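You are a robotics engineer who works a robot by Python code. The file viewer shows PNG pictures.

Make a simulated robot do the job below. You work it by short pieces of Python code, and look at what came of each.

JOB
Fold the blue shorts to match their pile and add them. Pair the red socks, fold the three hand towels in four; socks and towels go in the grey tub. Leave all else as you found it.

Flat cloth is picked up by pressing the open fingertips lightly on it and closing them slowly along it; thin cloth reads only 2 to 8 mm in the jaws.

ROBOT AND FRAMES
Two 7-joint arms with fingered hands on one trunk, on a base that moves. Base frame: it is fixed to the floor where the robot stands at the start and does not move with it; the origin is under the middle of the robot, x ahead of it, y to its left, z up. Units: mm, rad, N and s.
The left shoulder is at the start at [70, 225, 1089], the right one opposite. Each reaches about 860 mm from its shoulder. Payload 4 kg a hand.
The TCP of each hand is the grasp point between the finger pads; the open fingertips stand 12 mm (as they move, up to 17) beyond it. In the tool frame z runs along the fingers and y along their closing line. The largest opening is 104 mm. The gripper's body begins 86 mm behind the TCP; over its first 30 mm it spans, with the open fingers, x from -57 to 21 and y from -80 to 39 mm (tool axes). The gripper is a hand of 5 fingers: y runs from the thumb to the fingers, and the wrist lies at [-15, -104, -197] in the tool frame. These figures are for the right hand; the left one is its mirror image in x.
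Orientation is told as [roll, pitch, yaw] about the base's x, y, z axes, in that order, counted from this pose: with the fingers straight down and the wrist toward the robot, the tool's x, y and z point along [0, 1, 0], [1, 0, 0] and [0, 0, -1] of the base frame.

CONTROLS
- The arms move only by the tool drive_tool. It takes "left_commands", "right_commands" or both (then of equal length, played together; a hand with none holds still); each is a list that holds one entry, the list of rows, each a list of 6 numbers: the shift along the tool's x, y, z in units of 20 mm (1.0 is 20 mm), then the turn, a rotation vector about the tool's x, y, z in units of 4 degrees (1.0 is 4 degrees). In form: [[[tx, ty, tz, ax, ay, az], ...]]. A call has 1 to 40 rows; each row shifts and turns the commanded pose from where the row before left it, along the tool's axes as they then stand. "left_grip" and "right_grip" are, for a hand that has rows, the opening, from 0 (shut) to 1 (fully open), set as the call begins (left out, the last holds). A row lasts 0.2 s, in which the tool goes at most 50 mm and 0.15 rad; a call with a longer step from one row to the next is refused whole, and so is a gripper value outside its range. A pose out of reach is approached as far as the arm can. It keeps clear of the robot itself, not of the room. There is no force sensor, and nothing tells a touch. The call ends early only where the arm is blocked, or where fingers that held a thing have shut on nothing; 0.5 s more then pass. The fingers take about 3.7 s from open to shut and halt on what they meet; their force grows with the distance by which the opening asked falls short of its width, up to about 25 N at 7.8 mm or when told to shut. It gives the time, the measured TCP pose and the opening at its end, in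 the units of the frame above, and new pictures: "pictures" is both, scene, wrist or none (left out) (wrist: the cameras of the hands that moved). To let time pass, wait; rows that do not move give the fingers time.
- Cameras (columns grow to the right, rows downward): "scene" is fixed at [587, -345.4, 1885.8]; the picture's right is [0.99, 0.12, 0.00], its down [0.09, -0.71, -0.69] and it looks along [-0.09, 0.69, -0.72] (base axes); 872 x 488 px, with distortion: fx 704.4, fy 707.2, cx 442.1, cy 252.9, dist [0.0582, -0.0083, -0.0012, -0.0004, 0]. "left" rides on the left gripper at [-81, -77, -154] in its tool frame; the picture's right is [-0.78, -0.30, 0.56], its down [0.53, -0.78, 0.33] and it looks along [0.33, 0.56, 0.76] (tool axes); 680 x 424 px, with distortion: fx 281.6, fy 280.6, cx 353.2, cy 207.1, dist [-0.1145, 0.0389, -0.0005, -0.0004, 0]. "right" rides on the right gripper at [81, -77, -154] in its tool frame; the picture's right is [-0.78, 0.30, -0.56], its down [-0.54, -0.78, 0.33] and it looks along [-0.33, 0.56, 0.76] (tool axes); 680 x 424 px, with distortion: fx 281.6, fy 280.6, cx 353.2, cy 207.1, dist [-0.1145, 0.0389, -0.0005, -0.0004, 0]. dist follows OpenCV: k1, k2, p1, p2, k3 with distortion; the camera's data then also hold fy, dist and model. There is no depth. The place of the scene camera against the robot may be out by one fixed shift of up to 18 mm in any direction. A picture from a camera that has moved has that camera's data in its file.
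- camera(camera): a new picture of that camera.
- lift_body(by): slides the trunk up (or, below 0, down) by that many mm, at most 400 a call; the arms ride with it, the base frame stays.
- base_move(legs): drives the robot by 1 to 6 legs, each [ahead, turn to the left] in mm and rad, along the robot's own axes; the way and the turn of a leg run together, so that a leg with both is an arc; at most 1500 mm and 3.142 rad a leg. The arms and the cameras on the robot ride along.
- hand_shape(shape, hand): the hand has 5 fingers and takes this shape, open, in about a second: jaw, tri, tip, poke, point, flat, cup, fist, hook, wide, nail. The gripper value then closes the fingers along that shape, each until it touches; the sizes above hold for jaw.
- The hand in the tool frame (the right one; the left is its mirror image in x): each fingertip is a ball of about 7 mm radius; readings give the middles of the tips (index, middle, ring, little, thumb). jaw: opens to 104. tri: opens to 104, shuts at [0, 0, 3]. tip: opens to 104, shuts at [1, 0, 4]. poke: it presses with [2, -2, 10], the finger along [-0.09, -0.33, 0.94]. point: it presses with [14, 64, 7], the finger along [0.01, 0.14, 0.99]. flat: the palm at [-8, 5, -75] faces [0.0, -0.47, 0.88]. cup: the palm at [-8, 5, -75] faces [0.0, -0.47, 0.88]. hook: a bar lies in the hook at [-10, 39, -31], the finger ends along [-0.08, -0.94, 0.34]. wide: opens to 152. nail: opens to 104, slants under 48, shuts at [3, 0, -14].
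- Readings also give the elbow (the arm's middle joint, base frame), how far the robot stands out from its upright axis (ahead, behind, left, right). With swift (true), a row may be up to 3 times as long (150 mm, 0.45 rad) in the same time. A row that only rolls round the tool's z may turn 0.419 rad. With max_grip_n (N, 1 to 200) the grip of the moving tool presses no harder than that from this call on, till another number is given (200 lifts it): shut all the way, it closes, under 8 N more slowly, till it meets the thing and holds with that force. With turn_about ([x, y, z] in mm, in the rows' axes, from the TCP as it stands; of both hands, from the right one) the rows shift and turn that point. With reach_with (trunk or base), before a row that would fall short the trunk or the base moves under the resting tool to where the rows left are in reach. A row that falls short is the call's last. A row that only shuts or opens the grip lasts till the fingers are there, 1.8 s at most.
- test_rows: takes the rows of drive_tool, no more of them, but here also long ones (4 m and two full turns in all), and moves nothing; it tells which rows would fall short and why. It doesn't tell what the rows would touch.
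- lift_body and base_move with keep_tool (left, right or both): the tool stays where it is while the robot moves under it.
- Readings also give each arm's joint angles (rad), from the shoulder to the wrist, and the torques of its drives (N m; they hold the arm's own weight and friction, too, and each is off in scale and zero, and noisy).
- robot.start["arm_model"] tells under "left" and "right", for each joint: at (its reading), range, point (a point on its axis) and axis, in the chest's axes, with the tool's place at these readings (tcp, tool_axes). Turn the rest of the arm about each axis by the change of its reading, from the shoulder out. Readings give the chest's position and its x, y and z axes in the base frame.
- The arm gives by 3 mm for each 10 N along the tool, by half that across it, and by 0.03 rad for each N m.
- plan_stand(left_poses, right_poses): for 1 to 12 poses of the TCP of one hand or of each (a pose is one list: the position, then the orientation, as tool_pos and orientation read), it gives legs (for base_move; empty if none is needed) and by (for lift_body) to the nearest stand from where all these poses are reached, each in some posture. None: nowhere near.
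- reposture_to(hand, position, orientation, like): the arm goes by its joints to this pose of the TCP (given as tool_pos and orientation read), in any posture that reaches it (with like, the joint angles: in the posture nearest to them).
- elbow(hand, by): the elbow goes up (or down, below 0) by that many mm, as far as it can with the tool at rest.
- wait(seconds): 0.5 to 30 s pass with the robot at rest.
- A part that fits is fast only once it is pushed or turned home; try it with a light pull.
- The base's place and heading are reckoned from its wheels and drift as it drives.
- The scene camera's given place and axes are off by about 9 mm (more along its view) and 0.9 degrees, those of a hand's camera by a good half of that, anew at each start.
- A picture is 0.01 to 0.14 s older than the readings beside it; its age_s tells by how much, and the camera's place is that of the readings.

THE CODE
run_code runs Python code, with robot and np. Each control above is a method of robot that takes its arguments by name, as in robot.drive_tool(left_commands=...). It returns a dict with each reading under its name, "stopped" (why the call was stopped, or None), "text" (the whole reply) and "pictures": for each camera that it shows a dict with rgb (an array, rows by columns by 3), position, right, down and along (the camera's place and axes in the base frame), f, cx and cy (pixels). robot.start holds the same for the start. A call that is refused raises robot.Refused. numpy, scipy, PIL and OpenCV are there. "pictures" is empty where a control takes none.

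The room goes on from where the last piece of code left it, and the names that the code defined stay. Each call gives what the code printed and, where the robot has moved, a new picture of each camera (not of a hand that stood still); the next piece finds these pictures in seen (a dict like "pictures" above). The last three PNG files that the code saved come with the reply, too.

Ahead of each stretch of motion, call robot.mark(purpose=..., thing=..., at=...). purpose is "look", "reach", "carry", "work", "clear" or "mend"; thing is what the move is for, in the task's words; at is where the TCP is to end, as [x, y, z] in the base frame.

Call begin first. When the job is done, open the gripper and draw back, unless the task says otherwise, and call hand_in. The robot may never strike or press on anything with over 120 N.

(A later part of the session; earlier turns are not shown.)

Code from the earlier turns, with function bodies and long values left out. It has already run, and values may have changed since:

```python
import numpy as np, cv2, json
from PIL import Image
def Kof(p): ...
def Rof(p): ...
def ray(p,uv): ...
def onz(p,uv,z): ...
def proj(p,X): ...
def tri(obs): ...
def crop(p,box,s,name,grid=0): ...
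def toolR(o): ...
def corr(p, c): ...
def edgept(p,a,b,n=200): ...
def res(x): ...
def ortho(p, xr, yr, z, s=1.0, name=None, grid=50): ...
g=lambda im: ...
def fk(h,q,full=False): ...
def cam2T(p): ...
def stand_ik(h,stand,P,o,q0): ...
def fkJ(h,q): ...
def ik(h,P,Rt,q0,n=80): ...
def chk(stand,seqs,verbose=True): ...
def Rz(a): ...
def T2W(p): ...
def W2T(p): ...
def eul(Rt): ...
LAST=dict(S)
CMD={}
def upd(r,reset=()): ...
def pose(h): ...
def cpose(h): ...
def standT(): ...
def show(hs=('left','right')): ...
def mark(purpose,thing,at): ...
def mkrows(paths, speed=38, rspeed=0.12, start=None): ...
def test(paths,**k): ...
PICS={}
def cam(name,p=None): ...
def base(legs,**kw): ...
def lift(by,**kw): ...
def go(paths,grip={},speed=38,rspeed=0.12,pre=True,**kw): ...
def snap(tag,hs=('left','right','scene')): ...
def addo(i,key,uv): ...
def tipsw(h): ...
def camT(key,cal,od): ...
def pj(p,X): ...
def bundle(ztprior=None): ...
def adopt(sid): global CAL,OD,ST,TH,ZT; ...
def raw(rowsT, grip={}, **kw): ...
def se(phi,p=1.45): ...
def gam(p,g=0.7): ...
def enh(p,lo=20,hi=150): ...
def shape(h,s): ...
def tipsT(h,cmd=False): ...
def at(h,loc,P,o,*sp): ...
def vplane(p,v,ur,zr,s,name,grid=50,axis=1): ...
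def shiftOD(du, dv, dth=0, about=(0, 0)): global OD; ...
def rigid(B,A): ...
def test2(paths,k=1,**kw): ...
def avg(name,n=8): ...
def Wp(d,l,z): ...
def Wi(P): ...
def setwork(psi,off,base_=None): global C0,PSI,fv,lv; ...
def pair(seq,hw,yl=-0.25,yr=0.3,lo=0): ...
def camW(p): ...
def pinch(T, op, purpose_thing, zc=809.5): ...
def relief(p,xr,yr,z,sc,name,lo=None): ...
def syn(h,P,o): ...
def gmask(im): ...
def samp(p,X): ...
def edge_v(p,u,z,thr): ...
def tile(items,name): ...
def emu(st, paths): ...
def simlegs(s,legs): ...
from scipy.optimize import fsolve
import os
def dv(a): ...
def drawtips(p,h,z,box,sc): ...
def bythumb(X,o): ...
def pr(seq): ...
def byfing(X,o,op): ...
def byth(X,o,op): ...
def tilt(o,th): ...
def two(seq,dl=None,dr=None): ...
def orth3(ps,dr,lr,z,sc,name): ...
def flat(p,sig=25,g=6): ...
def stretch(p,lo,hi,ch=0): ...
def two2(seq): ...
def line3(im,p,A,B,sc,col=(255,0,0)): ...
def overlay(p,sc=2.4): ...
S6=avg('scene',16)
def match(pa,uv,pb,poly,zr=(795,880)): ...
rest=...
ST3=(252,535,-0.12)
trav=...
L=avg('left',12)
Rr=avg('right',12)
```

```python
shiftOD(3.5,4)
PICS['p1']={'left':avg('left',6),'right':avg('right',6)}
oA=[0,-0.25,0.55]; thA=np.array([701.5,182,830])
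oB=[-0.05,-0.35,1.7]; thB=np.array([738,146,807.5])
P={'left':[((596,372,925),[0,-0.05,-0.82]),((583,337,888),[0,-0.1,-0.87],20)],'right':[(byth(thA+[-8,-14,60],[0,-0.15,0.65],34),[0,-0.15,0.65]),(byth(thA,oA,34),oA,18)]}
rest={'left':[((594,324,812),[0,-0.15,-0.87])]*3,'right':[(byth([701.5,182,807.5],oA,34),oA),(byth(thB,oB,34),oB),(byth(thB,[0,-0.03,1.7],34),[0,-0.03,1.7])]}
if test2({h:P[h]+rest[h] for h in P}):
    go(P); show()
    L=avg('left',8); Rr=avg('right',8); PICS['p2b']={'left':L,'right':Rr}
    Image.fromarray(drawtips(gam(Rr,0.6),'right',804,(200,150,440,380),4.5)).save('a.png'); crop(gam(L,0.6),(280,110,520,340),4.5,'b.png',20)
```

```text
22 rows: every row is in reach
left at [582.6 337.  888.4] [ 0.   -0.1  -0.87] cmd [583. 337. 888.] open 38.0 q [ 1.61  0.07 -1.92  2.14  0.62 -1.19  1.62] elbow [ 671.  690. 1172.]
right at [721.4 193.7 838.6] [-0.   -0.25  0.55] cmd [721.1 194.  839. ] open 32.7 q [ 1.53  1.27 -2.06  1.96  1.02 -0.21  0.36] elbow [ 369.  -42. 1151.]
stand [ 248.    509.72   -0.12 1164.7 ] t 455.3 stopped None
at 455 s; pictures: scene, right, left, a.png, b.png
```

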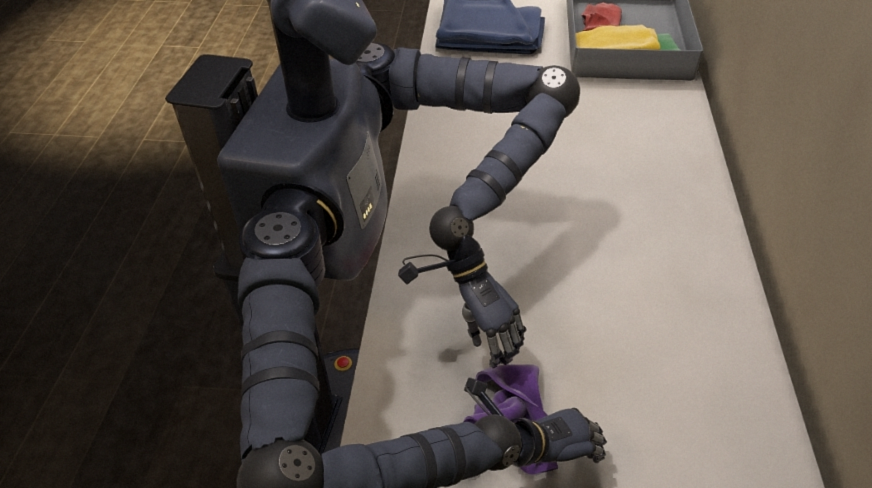

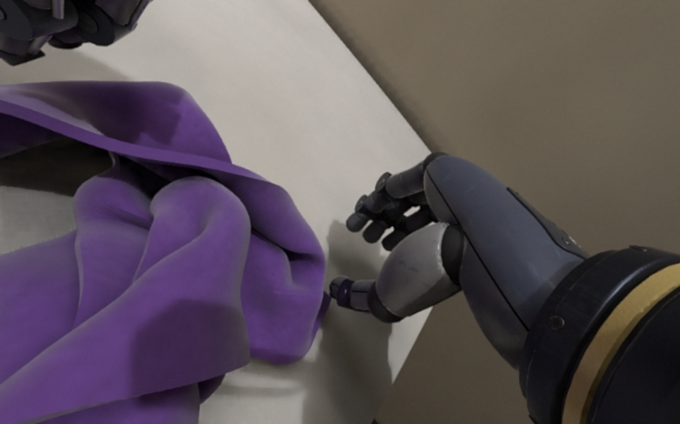

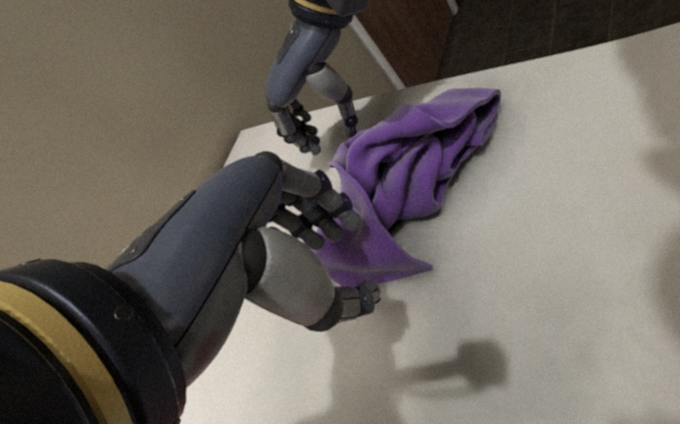

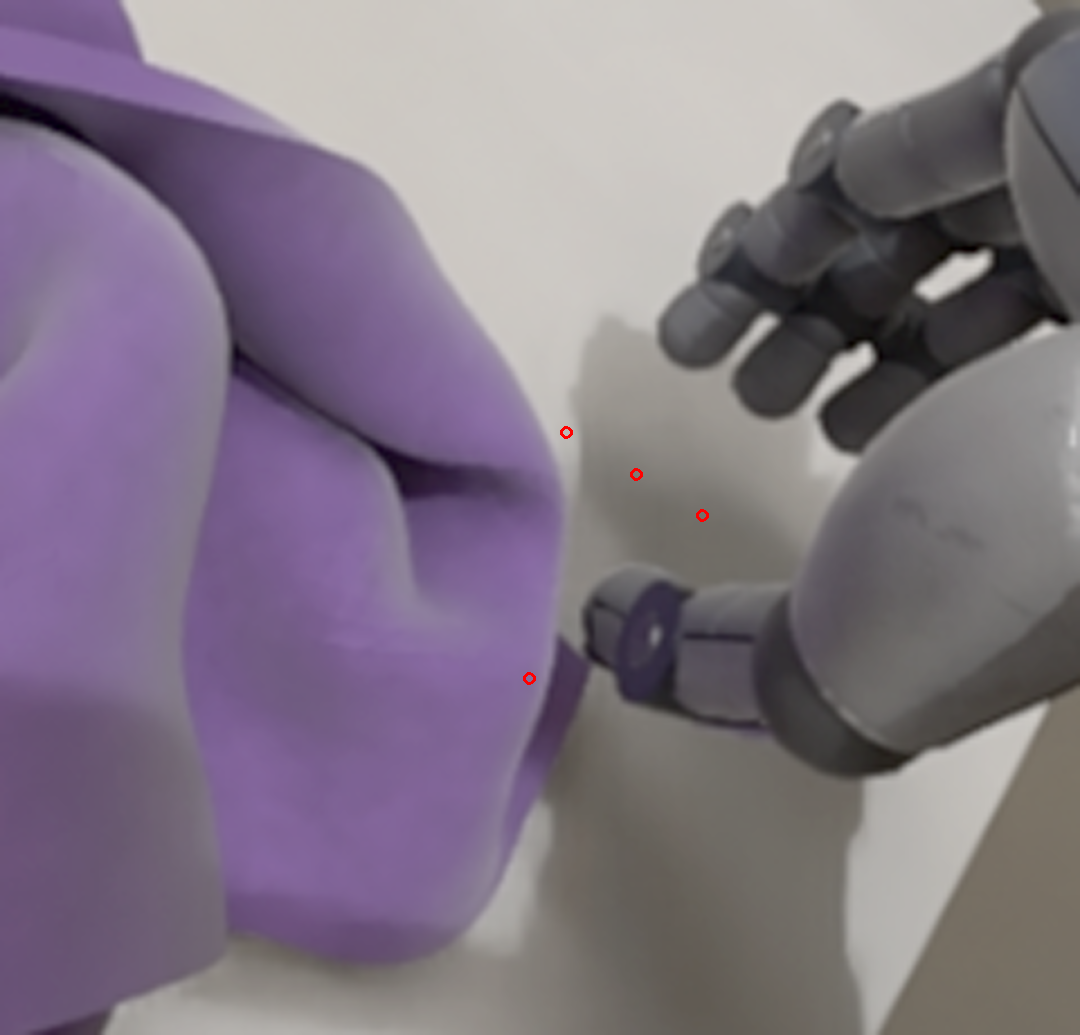

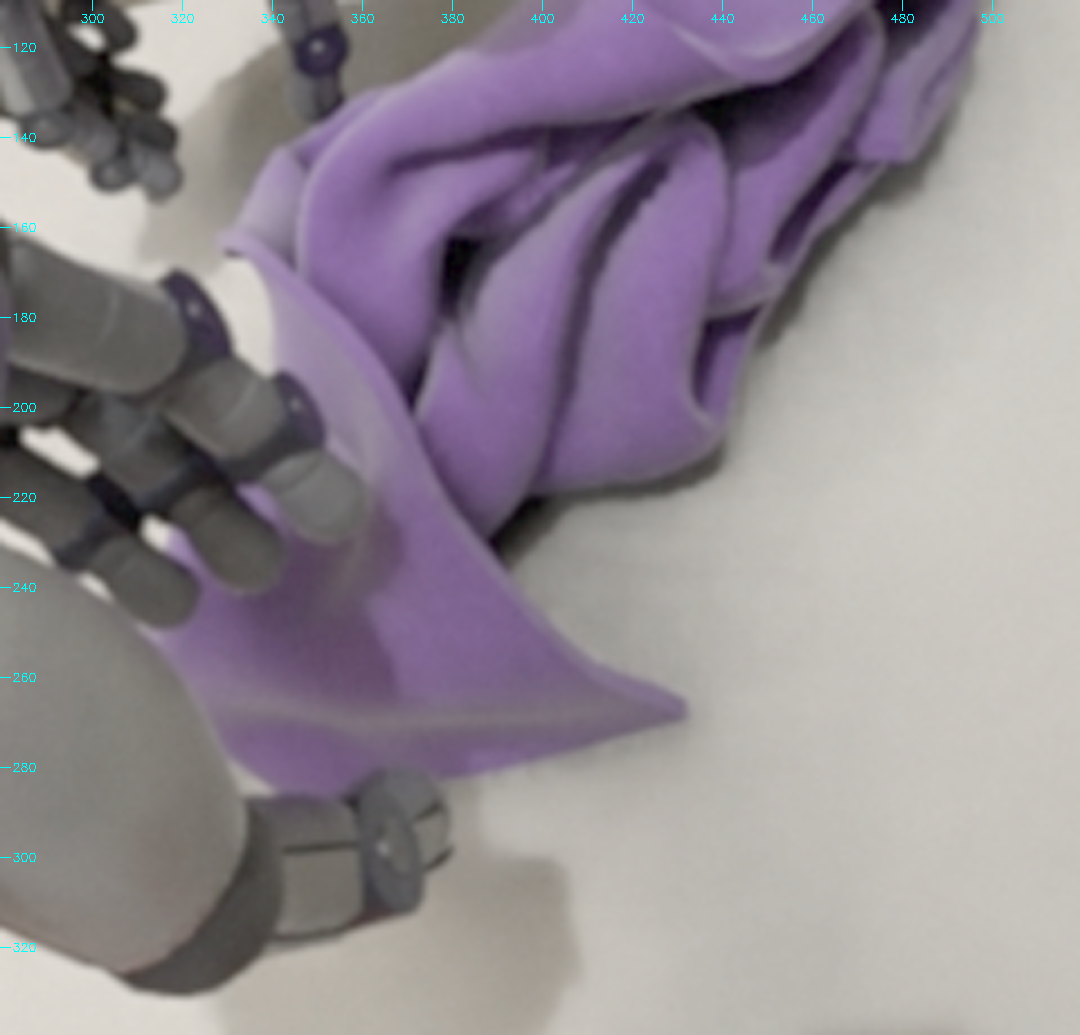

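```python
c=onz(Rr,(330.8,298),803); print(c,tipsT('right')[4])
th=c[:2]+10*dv(2.45)[:2]; th2=th+[36,-35]; print(th,th2)
mark('work','purple hand towel',byth([*th2,807.5],oB,34))
go({'right':[(byth([*th,807.5],oA,33),oA,7)]}); print(tipsT('right')[4])
om=[-0.02,-0.32,1.0]
go({'right':[(byth([*(th*0.5+th2*0.5),807.5],om,33),om,7),(byth([*th2,807.5],oB,33),oB,7)]},rspeed=0.13)
print(tipsT('right').round(1))
L=avg('left',8); Rr=avg('right',8); PICS['p3']={'left':L,'right':Rr}
Image.fromarray(drawtips(gam(Rr,0.6),'right',804,(180,100,440,350),4.2)).save('a.png'); crop(gam(L,0.6),(260,90,520,340),4.2,'b.png',20)
```

```text
[712.41 176.09 803.  ] [700.3  181.65 829.72]
[704.7  182.47] [740.7  147.47]
[704.54 184.01 810.39]
[[729.2 192.  826.4]
 [745.4 193.9 827.7]
 [761.4 195.  832. ]
 [777.1 194.6 844.7]
 [741.1 148.  810.8]]
at 459 s; pictures: scene, right, a.png, b.png
```

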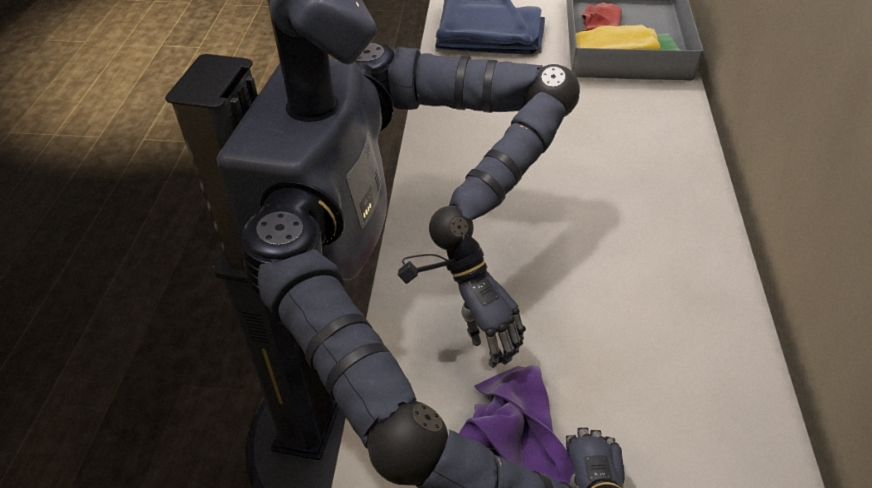

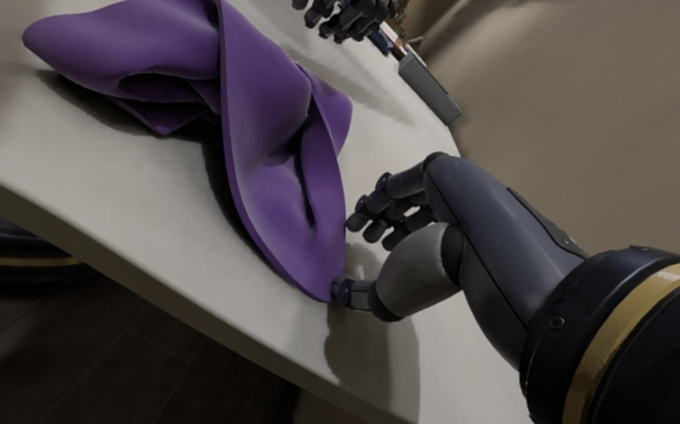

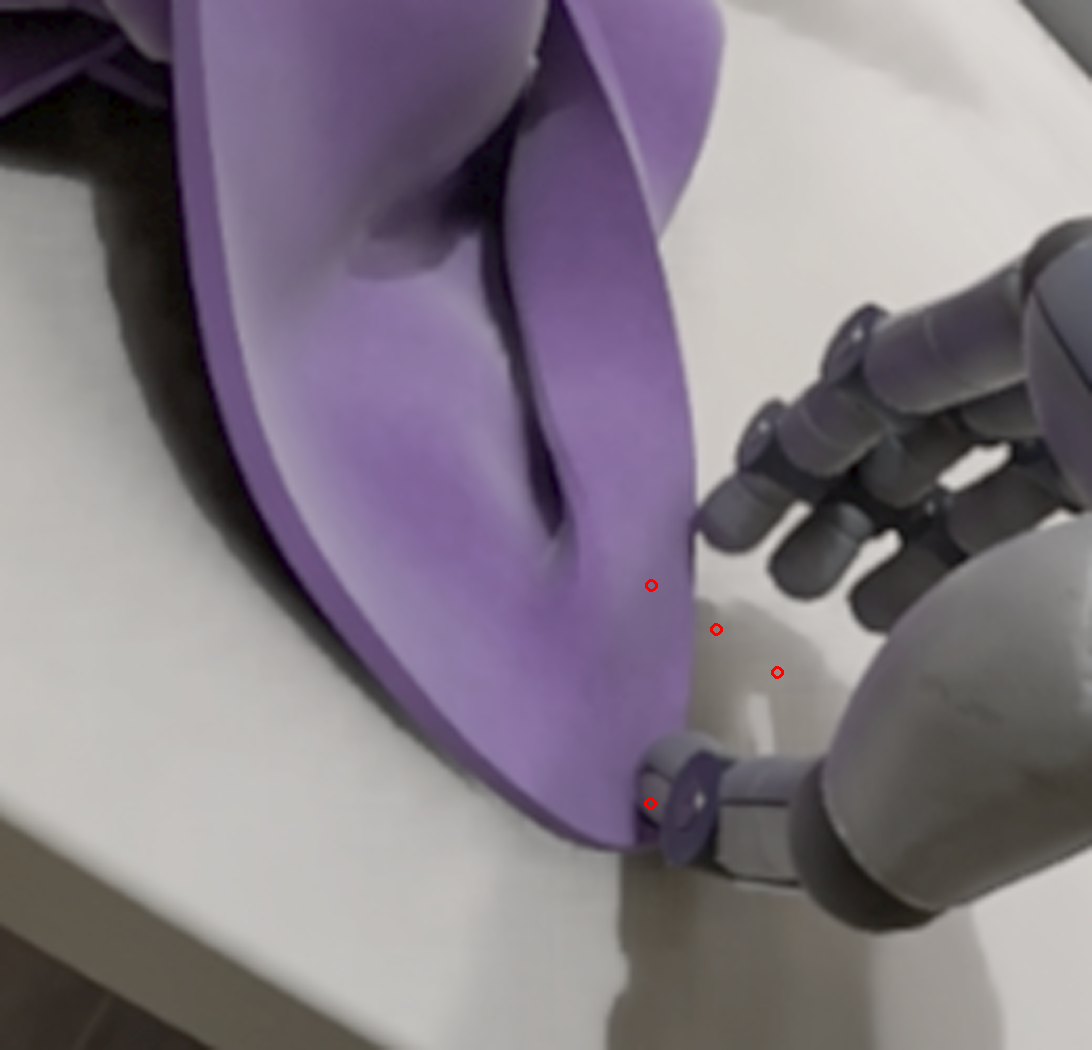

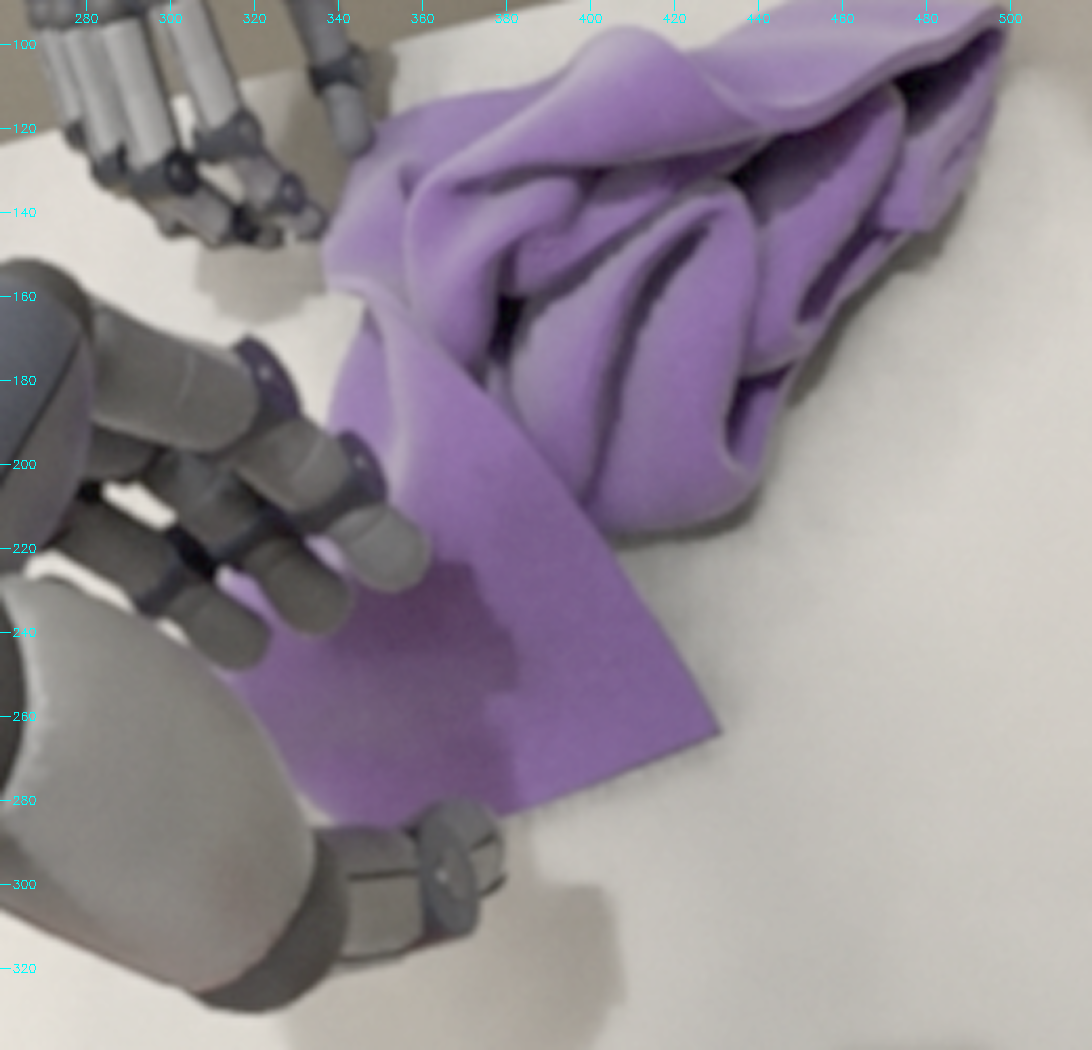

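```python
S7=avg('scene',10)
ims=[]
for p in (gam(Rr,0.6),gam(L,0.6),gam(S7,0.6)): ortho(p,(530,780),(120,380),804,2.6,'t.png',20); ims.append(np.array(Image.open('t.png')))
os.remove('t.png'); Image.fromarray(np.hstack(ims)).save('a.png')
crop(gam(S7,0.6),(455,352,590,488),8,'b.png',10)
for y in (1.9,2.0,2.1,2.2):
    o=[0,-0.04,y]; print(y,end=' '); test2({'right':[(byth([*th2,806.5],o,33),o)]})
print(onz(L,(430.5,263.7),803))
```

```text
1.9 4 rows: every row is in reach
2.0 5 rows: every row is in reach
2.1 6 rows: every row is in reach
2.2 6 rows: every row is in reach
[568.03 318.92 803.  ]
at 459 s; pictures: scene, b.png
```

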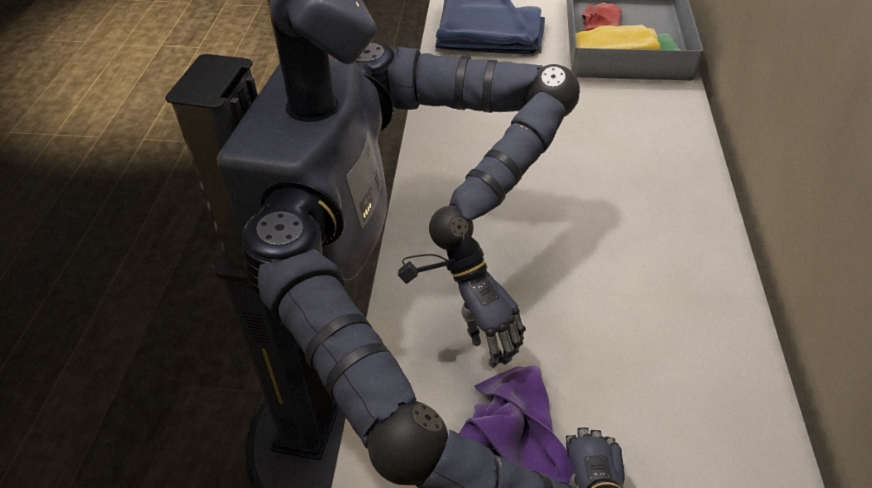

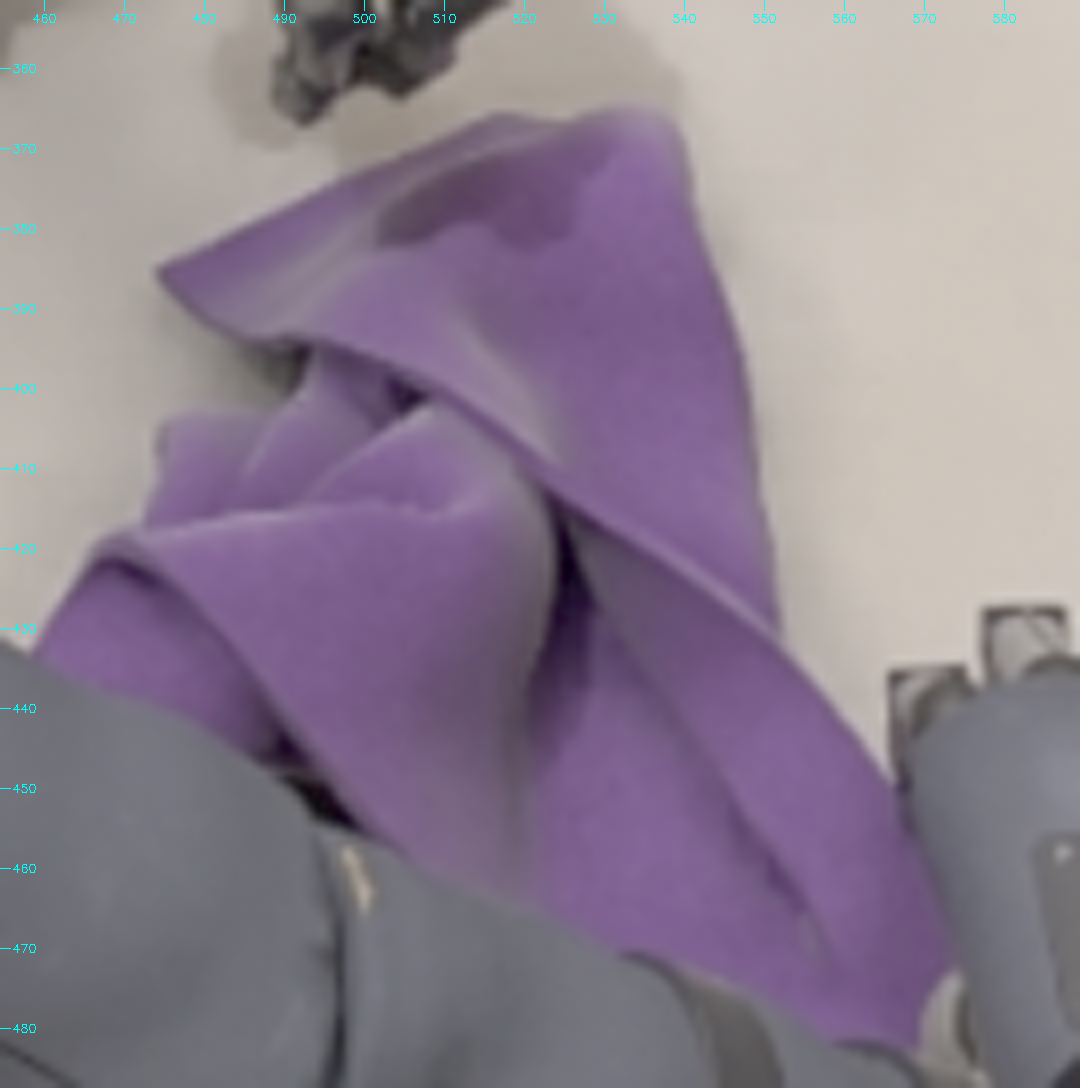

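```python
Image.open('a.png').save('c.png')
edgeL=[(430.5,263.7),(415,238),(400,213),(375,181),(360,167),(348,159)]
for uv in [(474.3,385.5),(480,391),(486,394),(493,394.3),(503,398),(512,403),(521,410)]: print(uv,match(S7,uv,L,edgeL))
edgeR=[(345,265),(345,225),(343,195),(337,155),(328,125),(315,100)]
for uv in [(574,472),(568,452),(560,440),(551,430)]: print(uv,match(S7,uv,Rr,edgeR))
```

```text
(474.3, 385.5) (array([568., 319., 804.]), np.float64(0.0))
(480, 391) (array([579., 308., 804.]), np.float64(0.0))
(486, 394) (array([589., 294., 819.]), np.float64(0.0))
(493, 394.3) (array([601., 277., 846.]), np.float64(0.1))
(503, 398) (array([618., 263., 860.]), np.float64(0.0))
(512, 403) (array([633., 253., 862.]), np.float64(0.2))
(521, 410) (array([648., 245., 855.]), np.float64(0.1))
(574, 472) (array([735., 162., 818.]), np.float64(0.1))
(568, 452) (array([727., 196., 818.]), np.float64(0.1))
(560, 440) (array([714., 212., 826.]), np.float64(0.1))
(551, 430) (array([699., 223., 836.]), np.float64(0.1))
at 459 s; pictures: none, as the robot has not moved
```

```python
ims=[]
for p in (gam(Rr,0.6),gam(L,0.6),gam(S7,0.6)): ortho(p,(530,780),(120,380),804,2.4,'tt.png',20); ims.append(np.array(Image.open('tt.png')))
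os.remove('tt.png'); Image.fromarray(np.hstack(ims)).save('ov.png')
```

```text
at 459 s; pictures: ov.png
```

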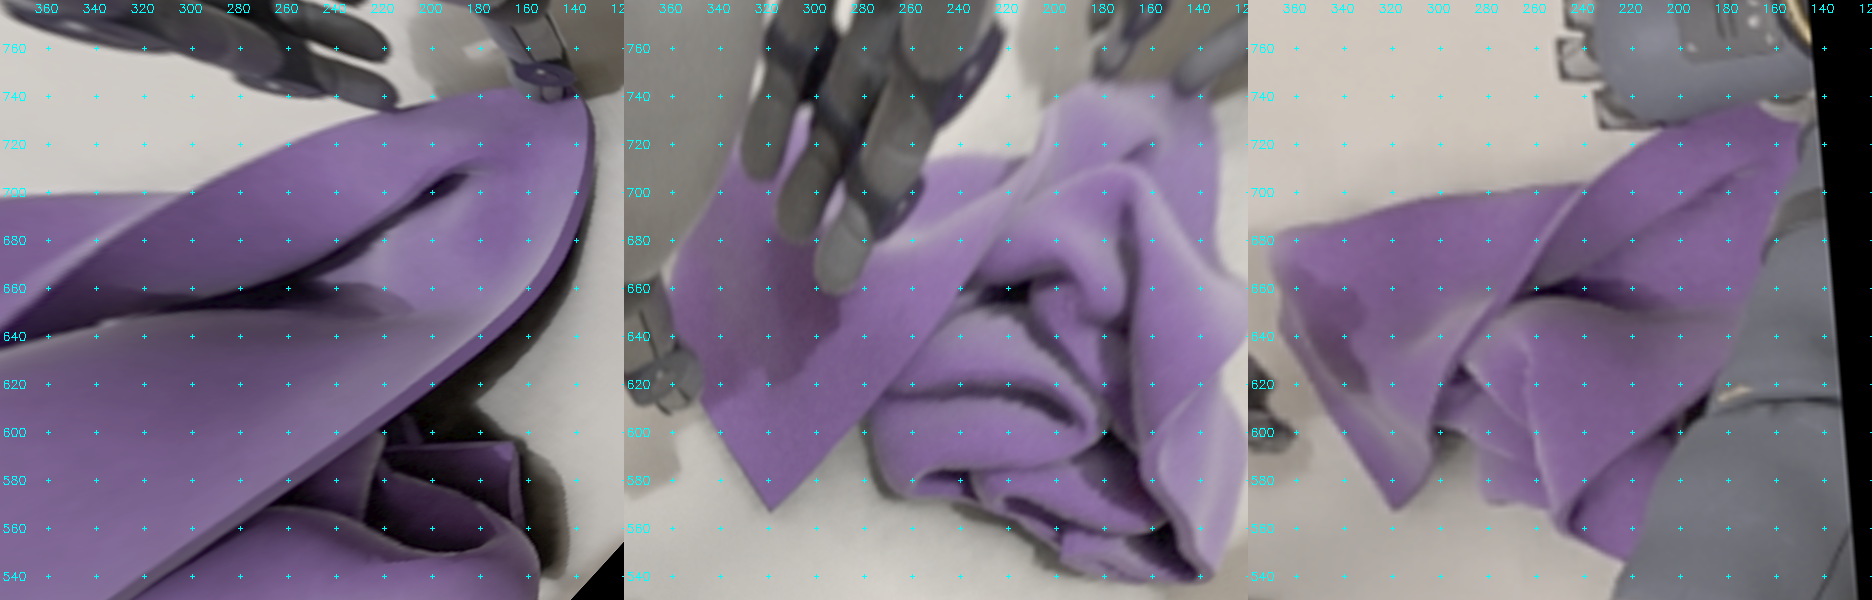

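```python
oR2=[-0.03,-0.12,2.15]
for yl in (0.15,0.0,-0.15):
    oL2=[0,-0.04,yl]; gL=np.array([568,319.])+3*dv(0.0)[:2]+26.5*dv(yl)[:2]
    P={'left':[((*(gL+[-3,4]),865),[0,-0.06,(yl-0.87)/2+0.3]),((*gL,836),oL2,14)],'right':[(byth([*th2,807],[-0.04,-0.26,2.0],33),[-0.04,-0.26,2.0]),(byth([*th2,806.5],oR2,33),oR2)]}
    print(yl,end=' ')
    if test2({'left':P['left']+[((*gL,809),oL2)],'right':P['right']+P['right'][-1:]}): break
else: raise SystemExit
mark('reach','purple hand towel',(*gL,810))
go(P); print(yl,pose('right')[0],cpose('right')[0]); print(tipsT('right').round(1),LAST['right_fingertips'])
L=avg('left',6); Rr=avg('right',6)
Image.fromarray(np.hstack([drawtips(gam(L,0.6),'left',804,(290,160,470,340),4.5),drawtips(gam(Rr,0.6),'right',804,(250,160,430,340),4.5)])).save('a.png')
```

```text
0.15 11 rows: every row is in reach
0.15 [727.57 166.6  814.3 ] [727.78 167.06 812.35]
[[712.5 180.3 813.7]
 [725.5 190.2 814.7]
 [741.  195.4 817.4]
 [752.3 204.5 829.6]
 [735.3 153.  810.6]] [[5.2, 19.5, 2.8], [-11.1, 20.8, 2.5], [-27.0, 17.0, -0.2], [-41.8, 20.0, -11.7], [1.0, -15.9, 1.8]]
at 462 s; pictures: scene, right, left, a.png
```

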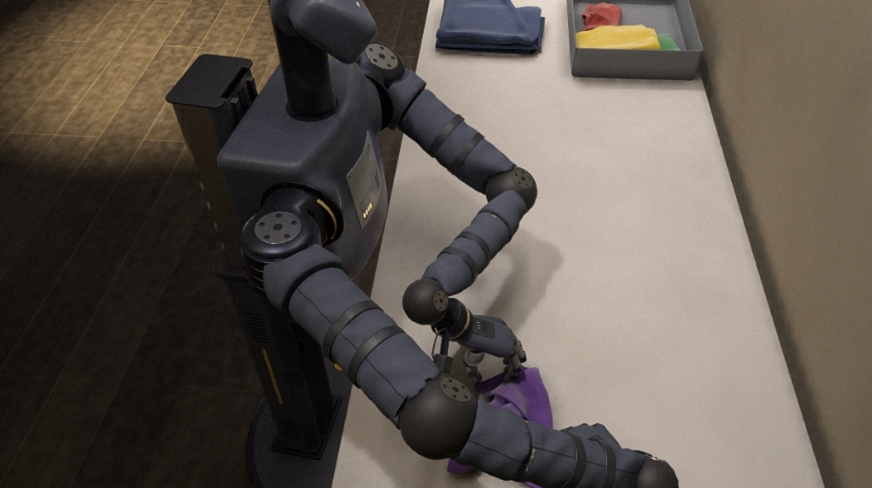

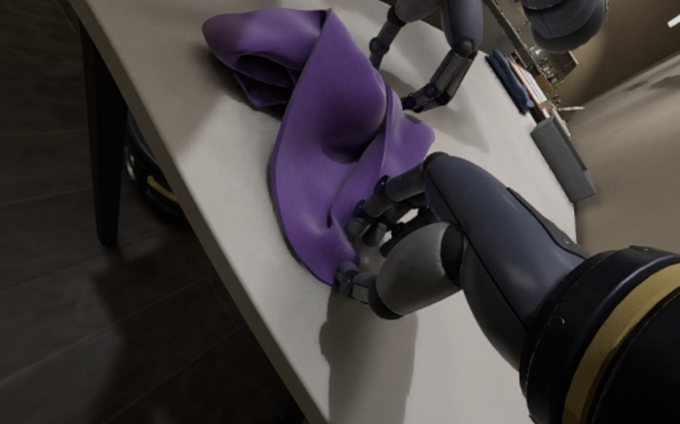

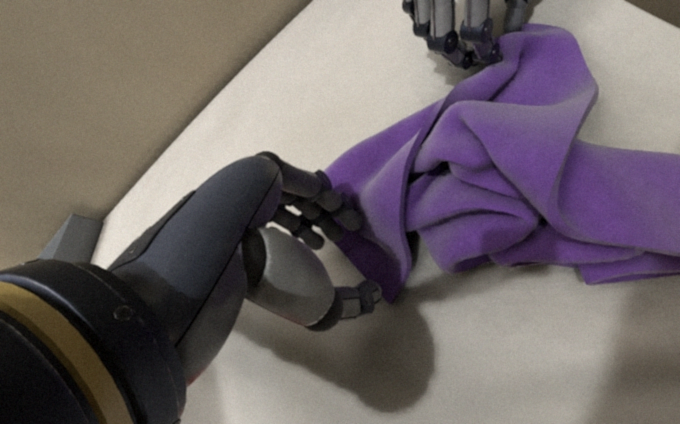

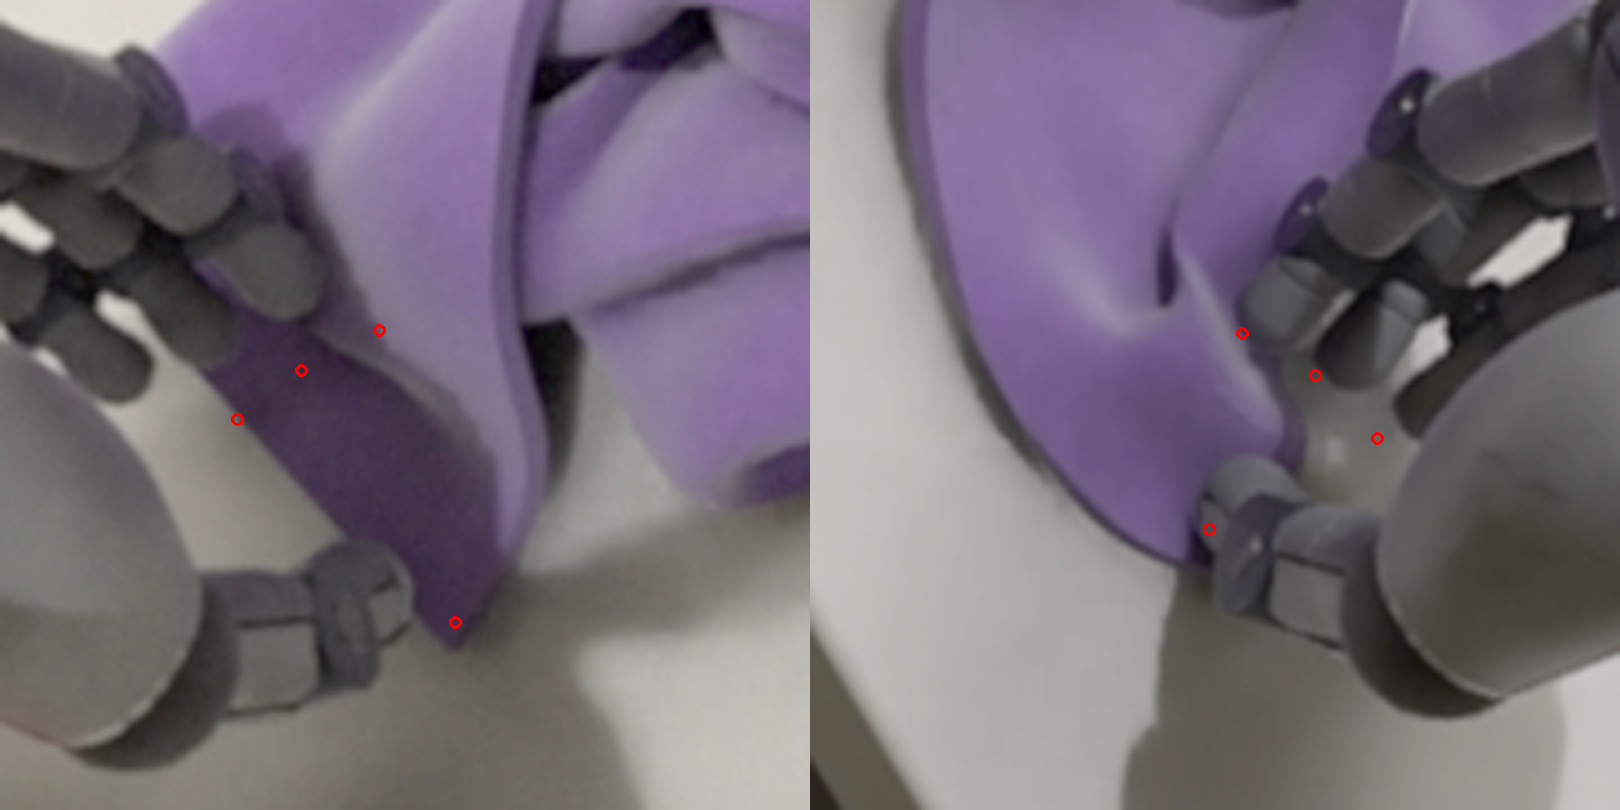

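```python
gR=cpose('right')[0].copy(); gR[2]=810.5; oR3=[-0.01,-0.09,2.15]
gL=gL+[-1,0]
go({'left':[((*gL,822),oL2,8),((*gL,810),oL2,6)],'right':[(gR,oR3),(gR,oR3)]})
print(tipsT('left').round(1),tipsT('right').round(1),pose('left')[0],pose('right')[0])
mark('work','purple hand towel',gR)
r=robot.drive_tool(left_commands=[[[0]*6]*7],right_commands=[[[0]*6]*7],left_grip=0,right_grip=0); upd(r,('left','right') if r['stopped'] else ()); print(r['stopped'])
print(LAST['left_fingertips'],LAST['right_fingertips'],LAST['left_opening'],LAST['right_opening'])
L=avg('left',3); Rr=avg('right',3); tile([(gam(L,0.5),(300,190,440,320),6),(gam(Rr,0.5),(280,180,420,310),6)],'a.png')
```

```text
[[622.2 320.9 812.1]
 [619.4 338.  812.8]
 [617.6 353.9 816. ]
 [616.6 369.4 828.5]
 [568.9 320.3 811.1]] [[711.7 179.  812.1]
 [725.9 189.7 812.6]
 [742.4 193.5 816.3]
 [754.6 202.8 828.8]
 [736.5 153.6 810.9]] [595.65 323.33 815.  ] [726.54 168.05 814.6 ]
None
[[-5.9, 12.3, 3.4], [10.9, 0.1, 2.2], [27.3, 3.1, 0.3], [42.9, 6.8, -12.3], [-0.3, 6.3, -1.3]] [[11.7, 9.1, 3.6], [-10.7, 9.1, 4.3], [-27.1, 1.7, 0.1], [-43.3, 4.4, -11.7], [3.8, -6.5, 0.7]] 0.0 3.0
at 467 s; pictures: scene, right, left, a.png
```

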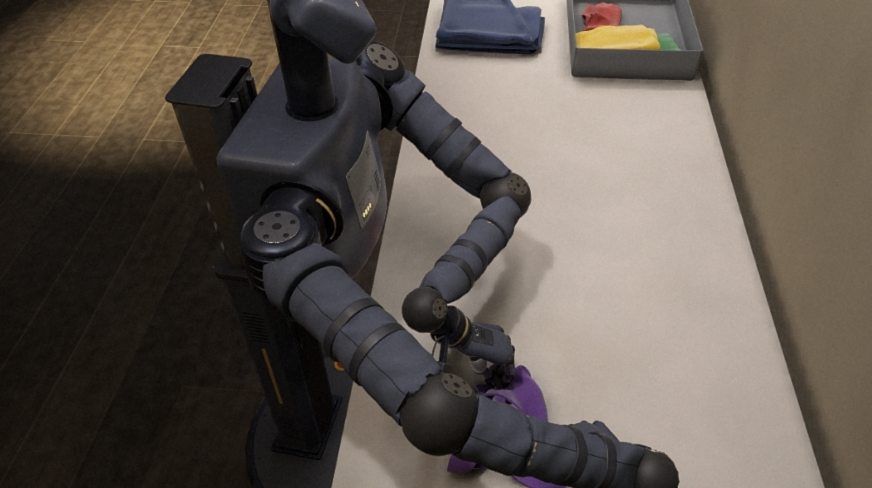

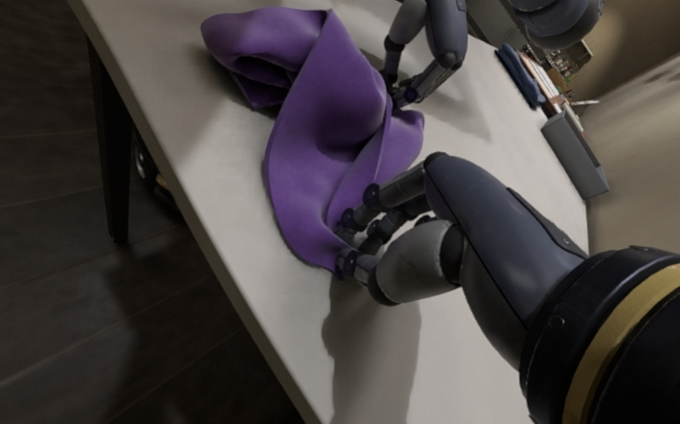

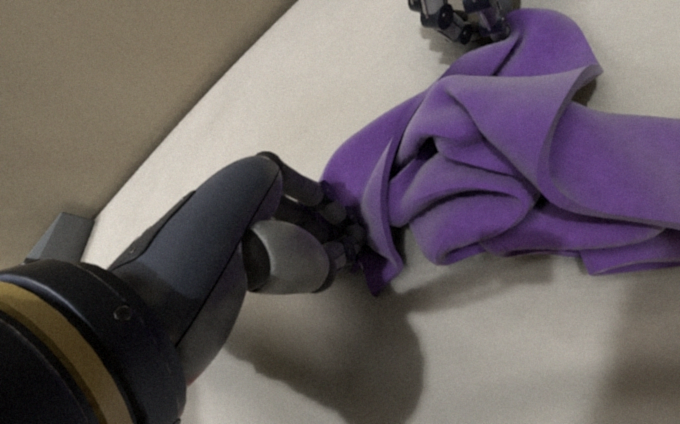

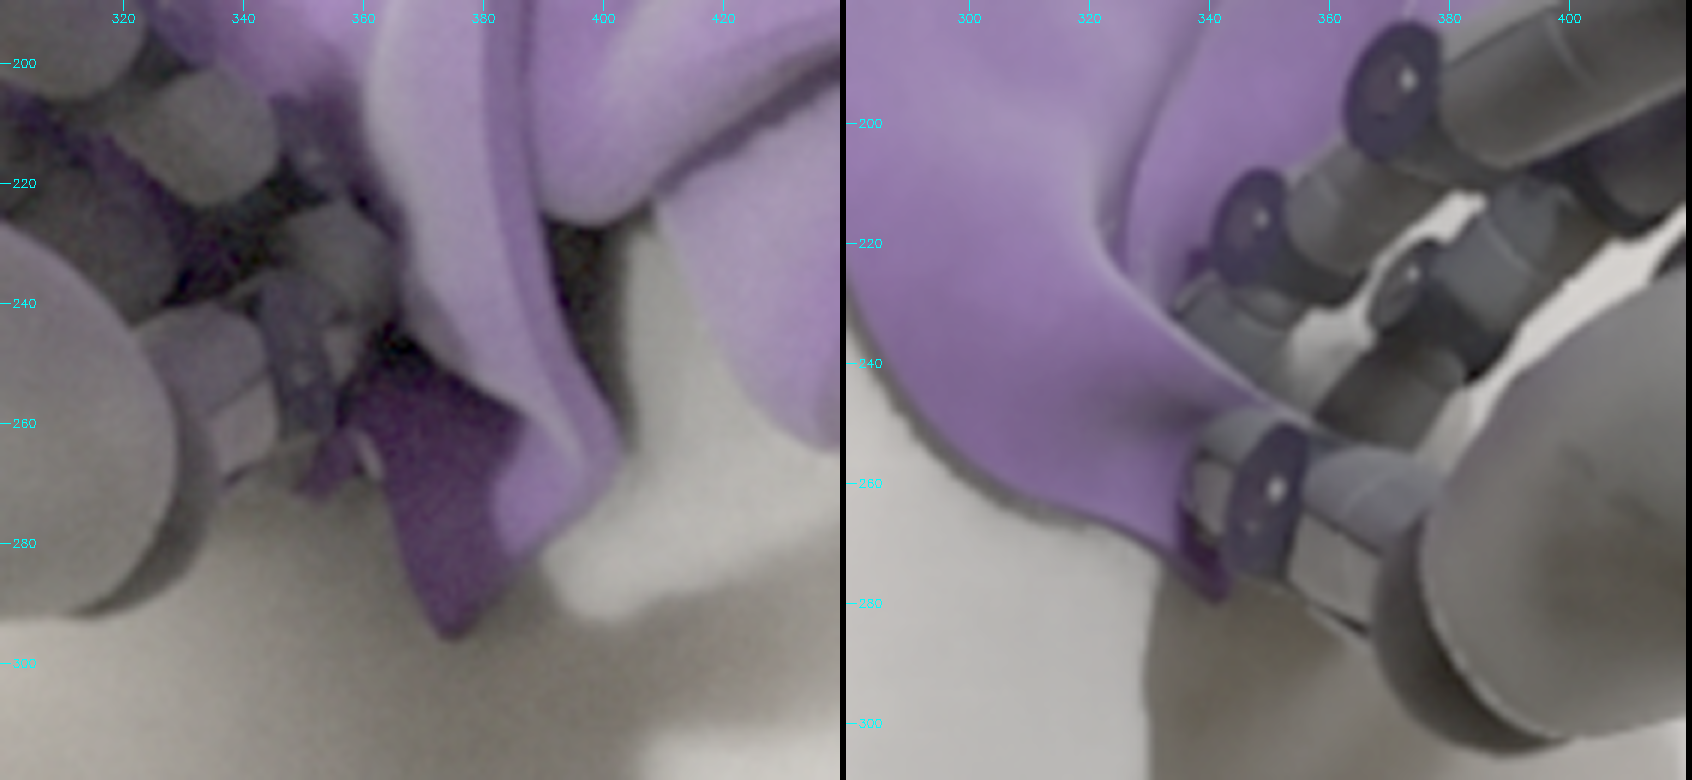

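```python
oL3=[0.03,-0.2,0.15]
mark('mend','purple hand towel',(592,323,812))
go({'left':[((595,323,826),[0,-0.08,0.15],5),((592,323,836),[0.02,-0.16,0.15],3.5),((590,323,835),oL3,1.2)]},grip={'left':38})
L=avg('left',8); print(tipsT('left').round(1),LAST['left_opening'])
Image.fromarray(drawtips(gam(L,0.55),'left',804,(290,160,470,340),5)).save('a.png')
```

```text
[[617.  321.8 836.4]
 [613.9 338.5 836.8]
 [611.8 353.9 841. ]
 [608.3 369.6 853.7]
 [564.3 319.3 827. ]] 36.3
at 469 s; pictures: scene, left, a.png
```

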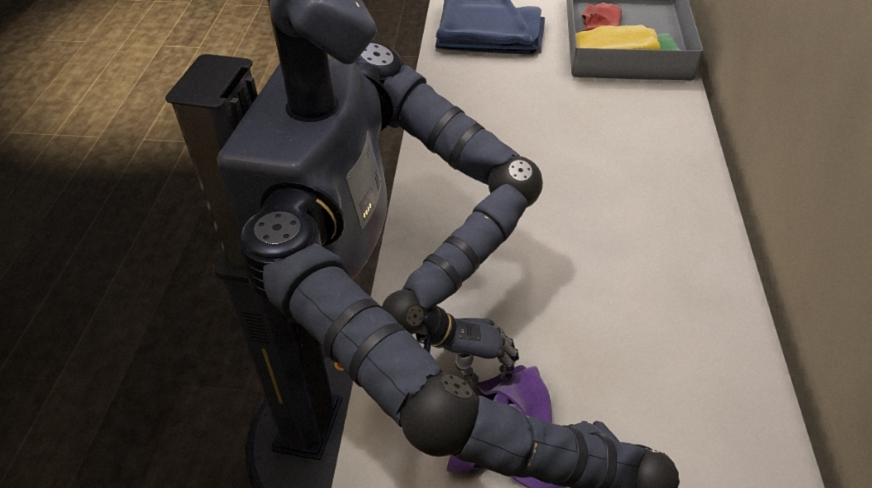

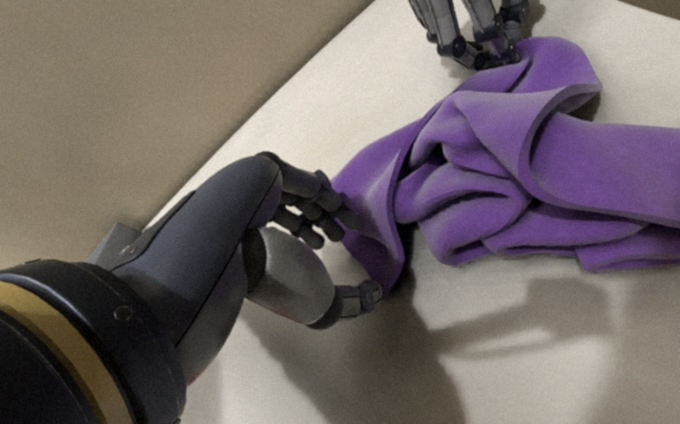

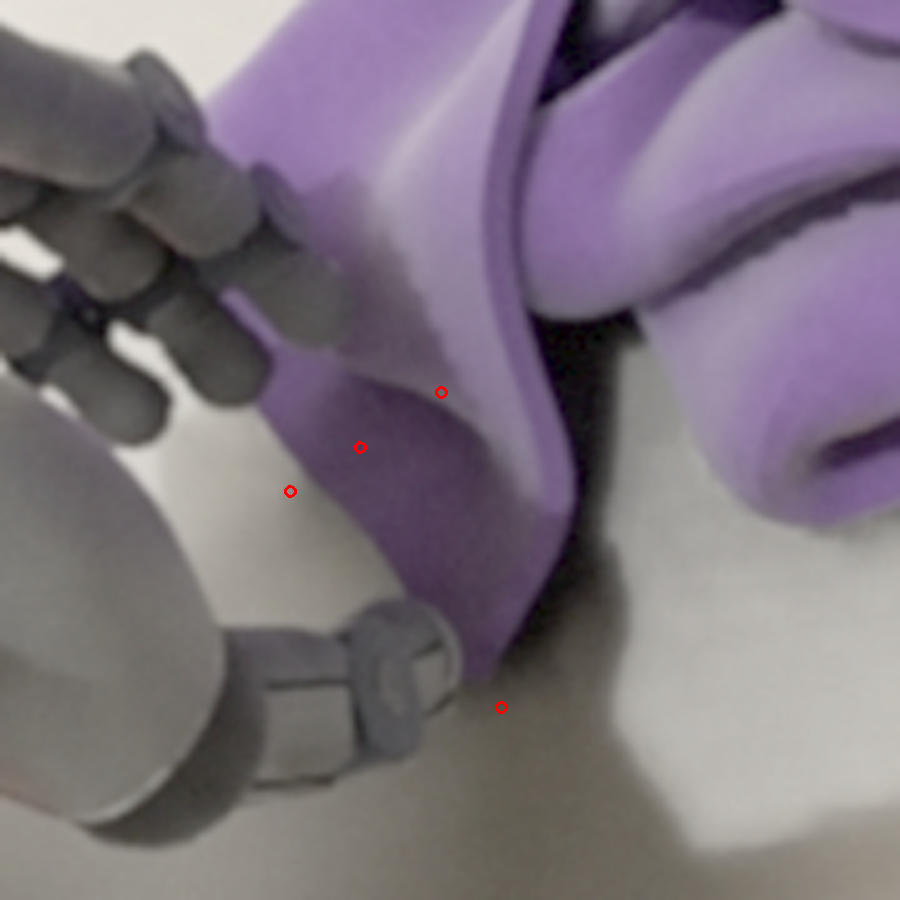

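```python
c=onz(L,(386,296),803); print(c)
th=c[:2]+7*dv(0.0)[:2]; yl=0.12
o1=[0.04,-0.16,yl]
A=byth([*th,806.5],o1,38)
go({'left':[(A+[0,0,12],o1,7),(A,o1,6)]}); print(tipsT('left').round(1),pose('left')[0]-A,LAST['left_fingertips'])
o2=[0.02,-0.08,yl]; B=np.r_[A[:2]+2*dv(yl)[:2],810.0]
rows,tr=mkrows({'left':[(B,o2)]},rspeed=0.0145); print(len(rows['left']))
mark('work','purple hand towel',B)
r=robot.drive_tool(left_commands=[rows['left']],left_grip=0); upd(r,('left',) if r['stopped'] else ()); print(r['stopped'])
if not r['stopped']: CMD['left']=(tr['left'][0][-1],tr['left'][1][-1])
print(LAST['left_fingertips'],LAST['left_opening'],tipsT('left').round(1))
L=avg('left',4); crop(gam(L,0.5),(300,190,440,320),7,'a.png',20)
```

```text
[569.16 322.41 803.  ]
[[627.3 322.6 818. ]
 [624.7 339.3 818.6]
 [623.3 354.7 822.9]
 [620.7 370.5 835.7]
 [575.6 323.  810.8]] [-1.53 -0.15  4.32] [[-6.0, 26.3, 3.9], [11.0, 25.8, 3.8], [26.6, 26.9, 0.2], [43.0, 28.2, -12.0], [0.6, -25.5, 3.4]]
7
None
[[-6.4, 9.4, 4.0], [10.6, 4.1, 4.6], [27.1, 0.4, 1.7], [42.3, 1.6, -11.9], [0.1, -13.1, 4.4]] 0.0 [[613.5 320.2 812.9]
 [606.2 336.4 812.1]
 [600.3 352.3 815. ]
 [598.5 367.1 828.9]
 [590.5 323.9 810.7]]
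at 473 s; pictures: scene, left, a.png
```

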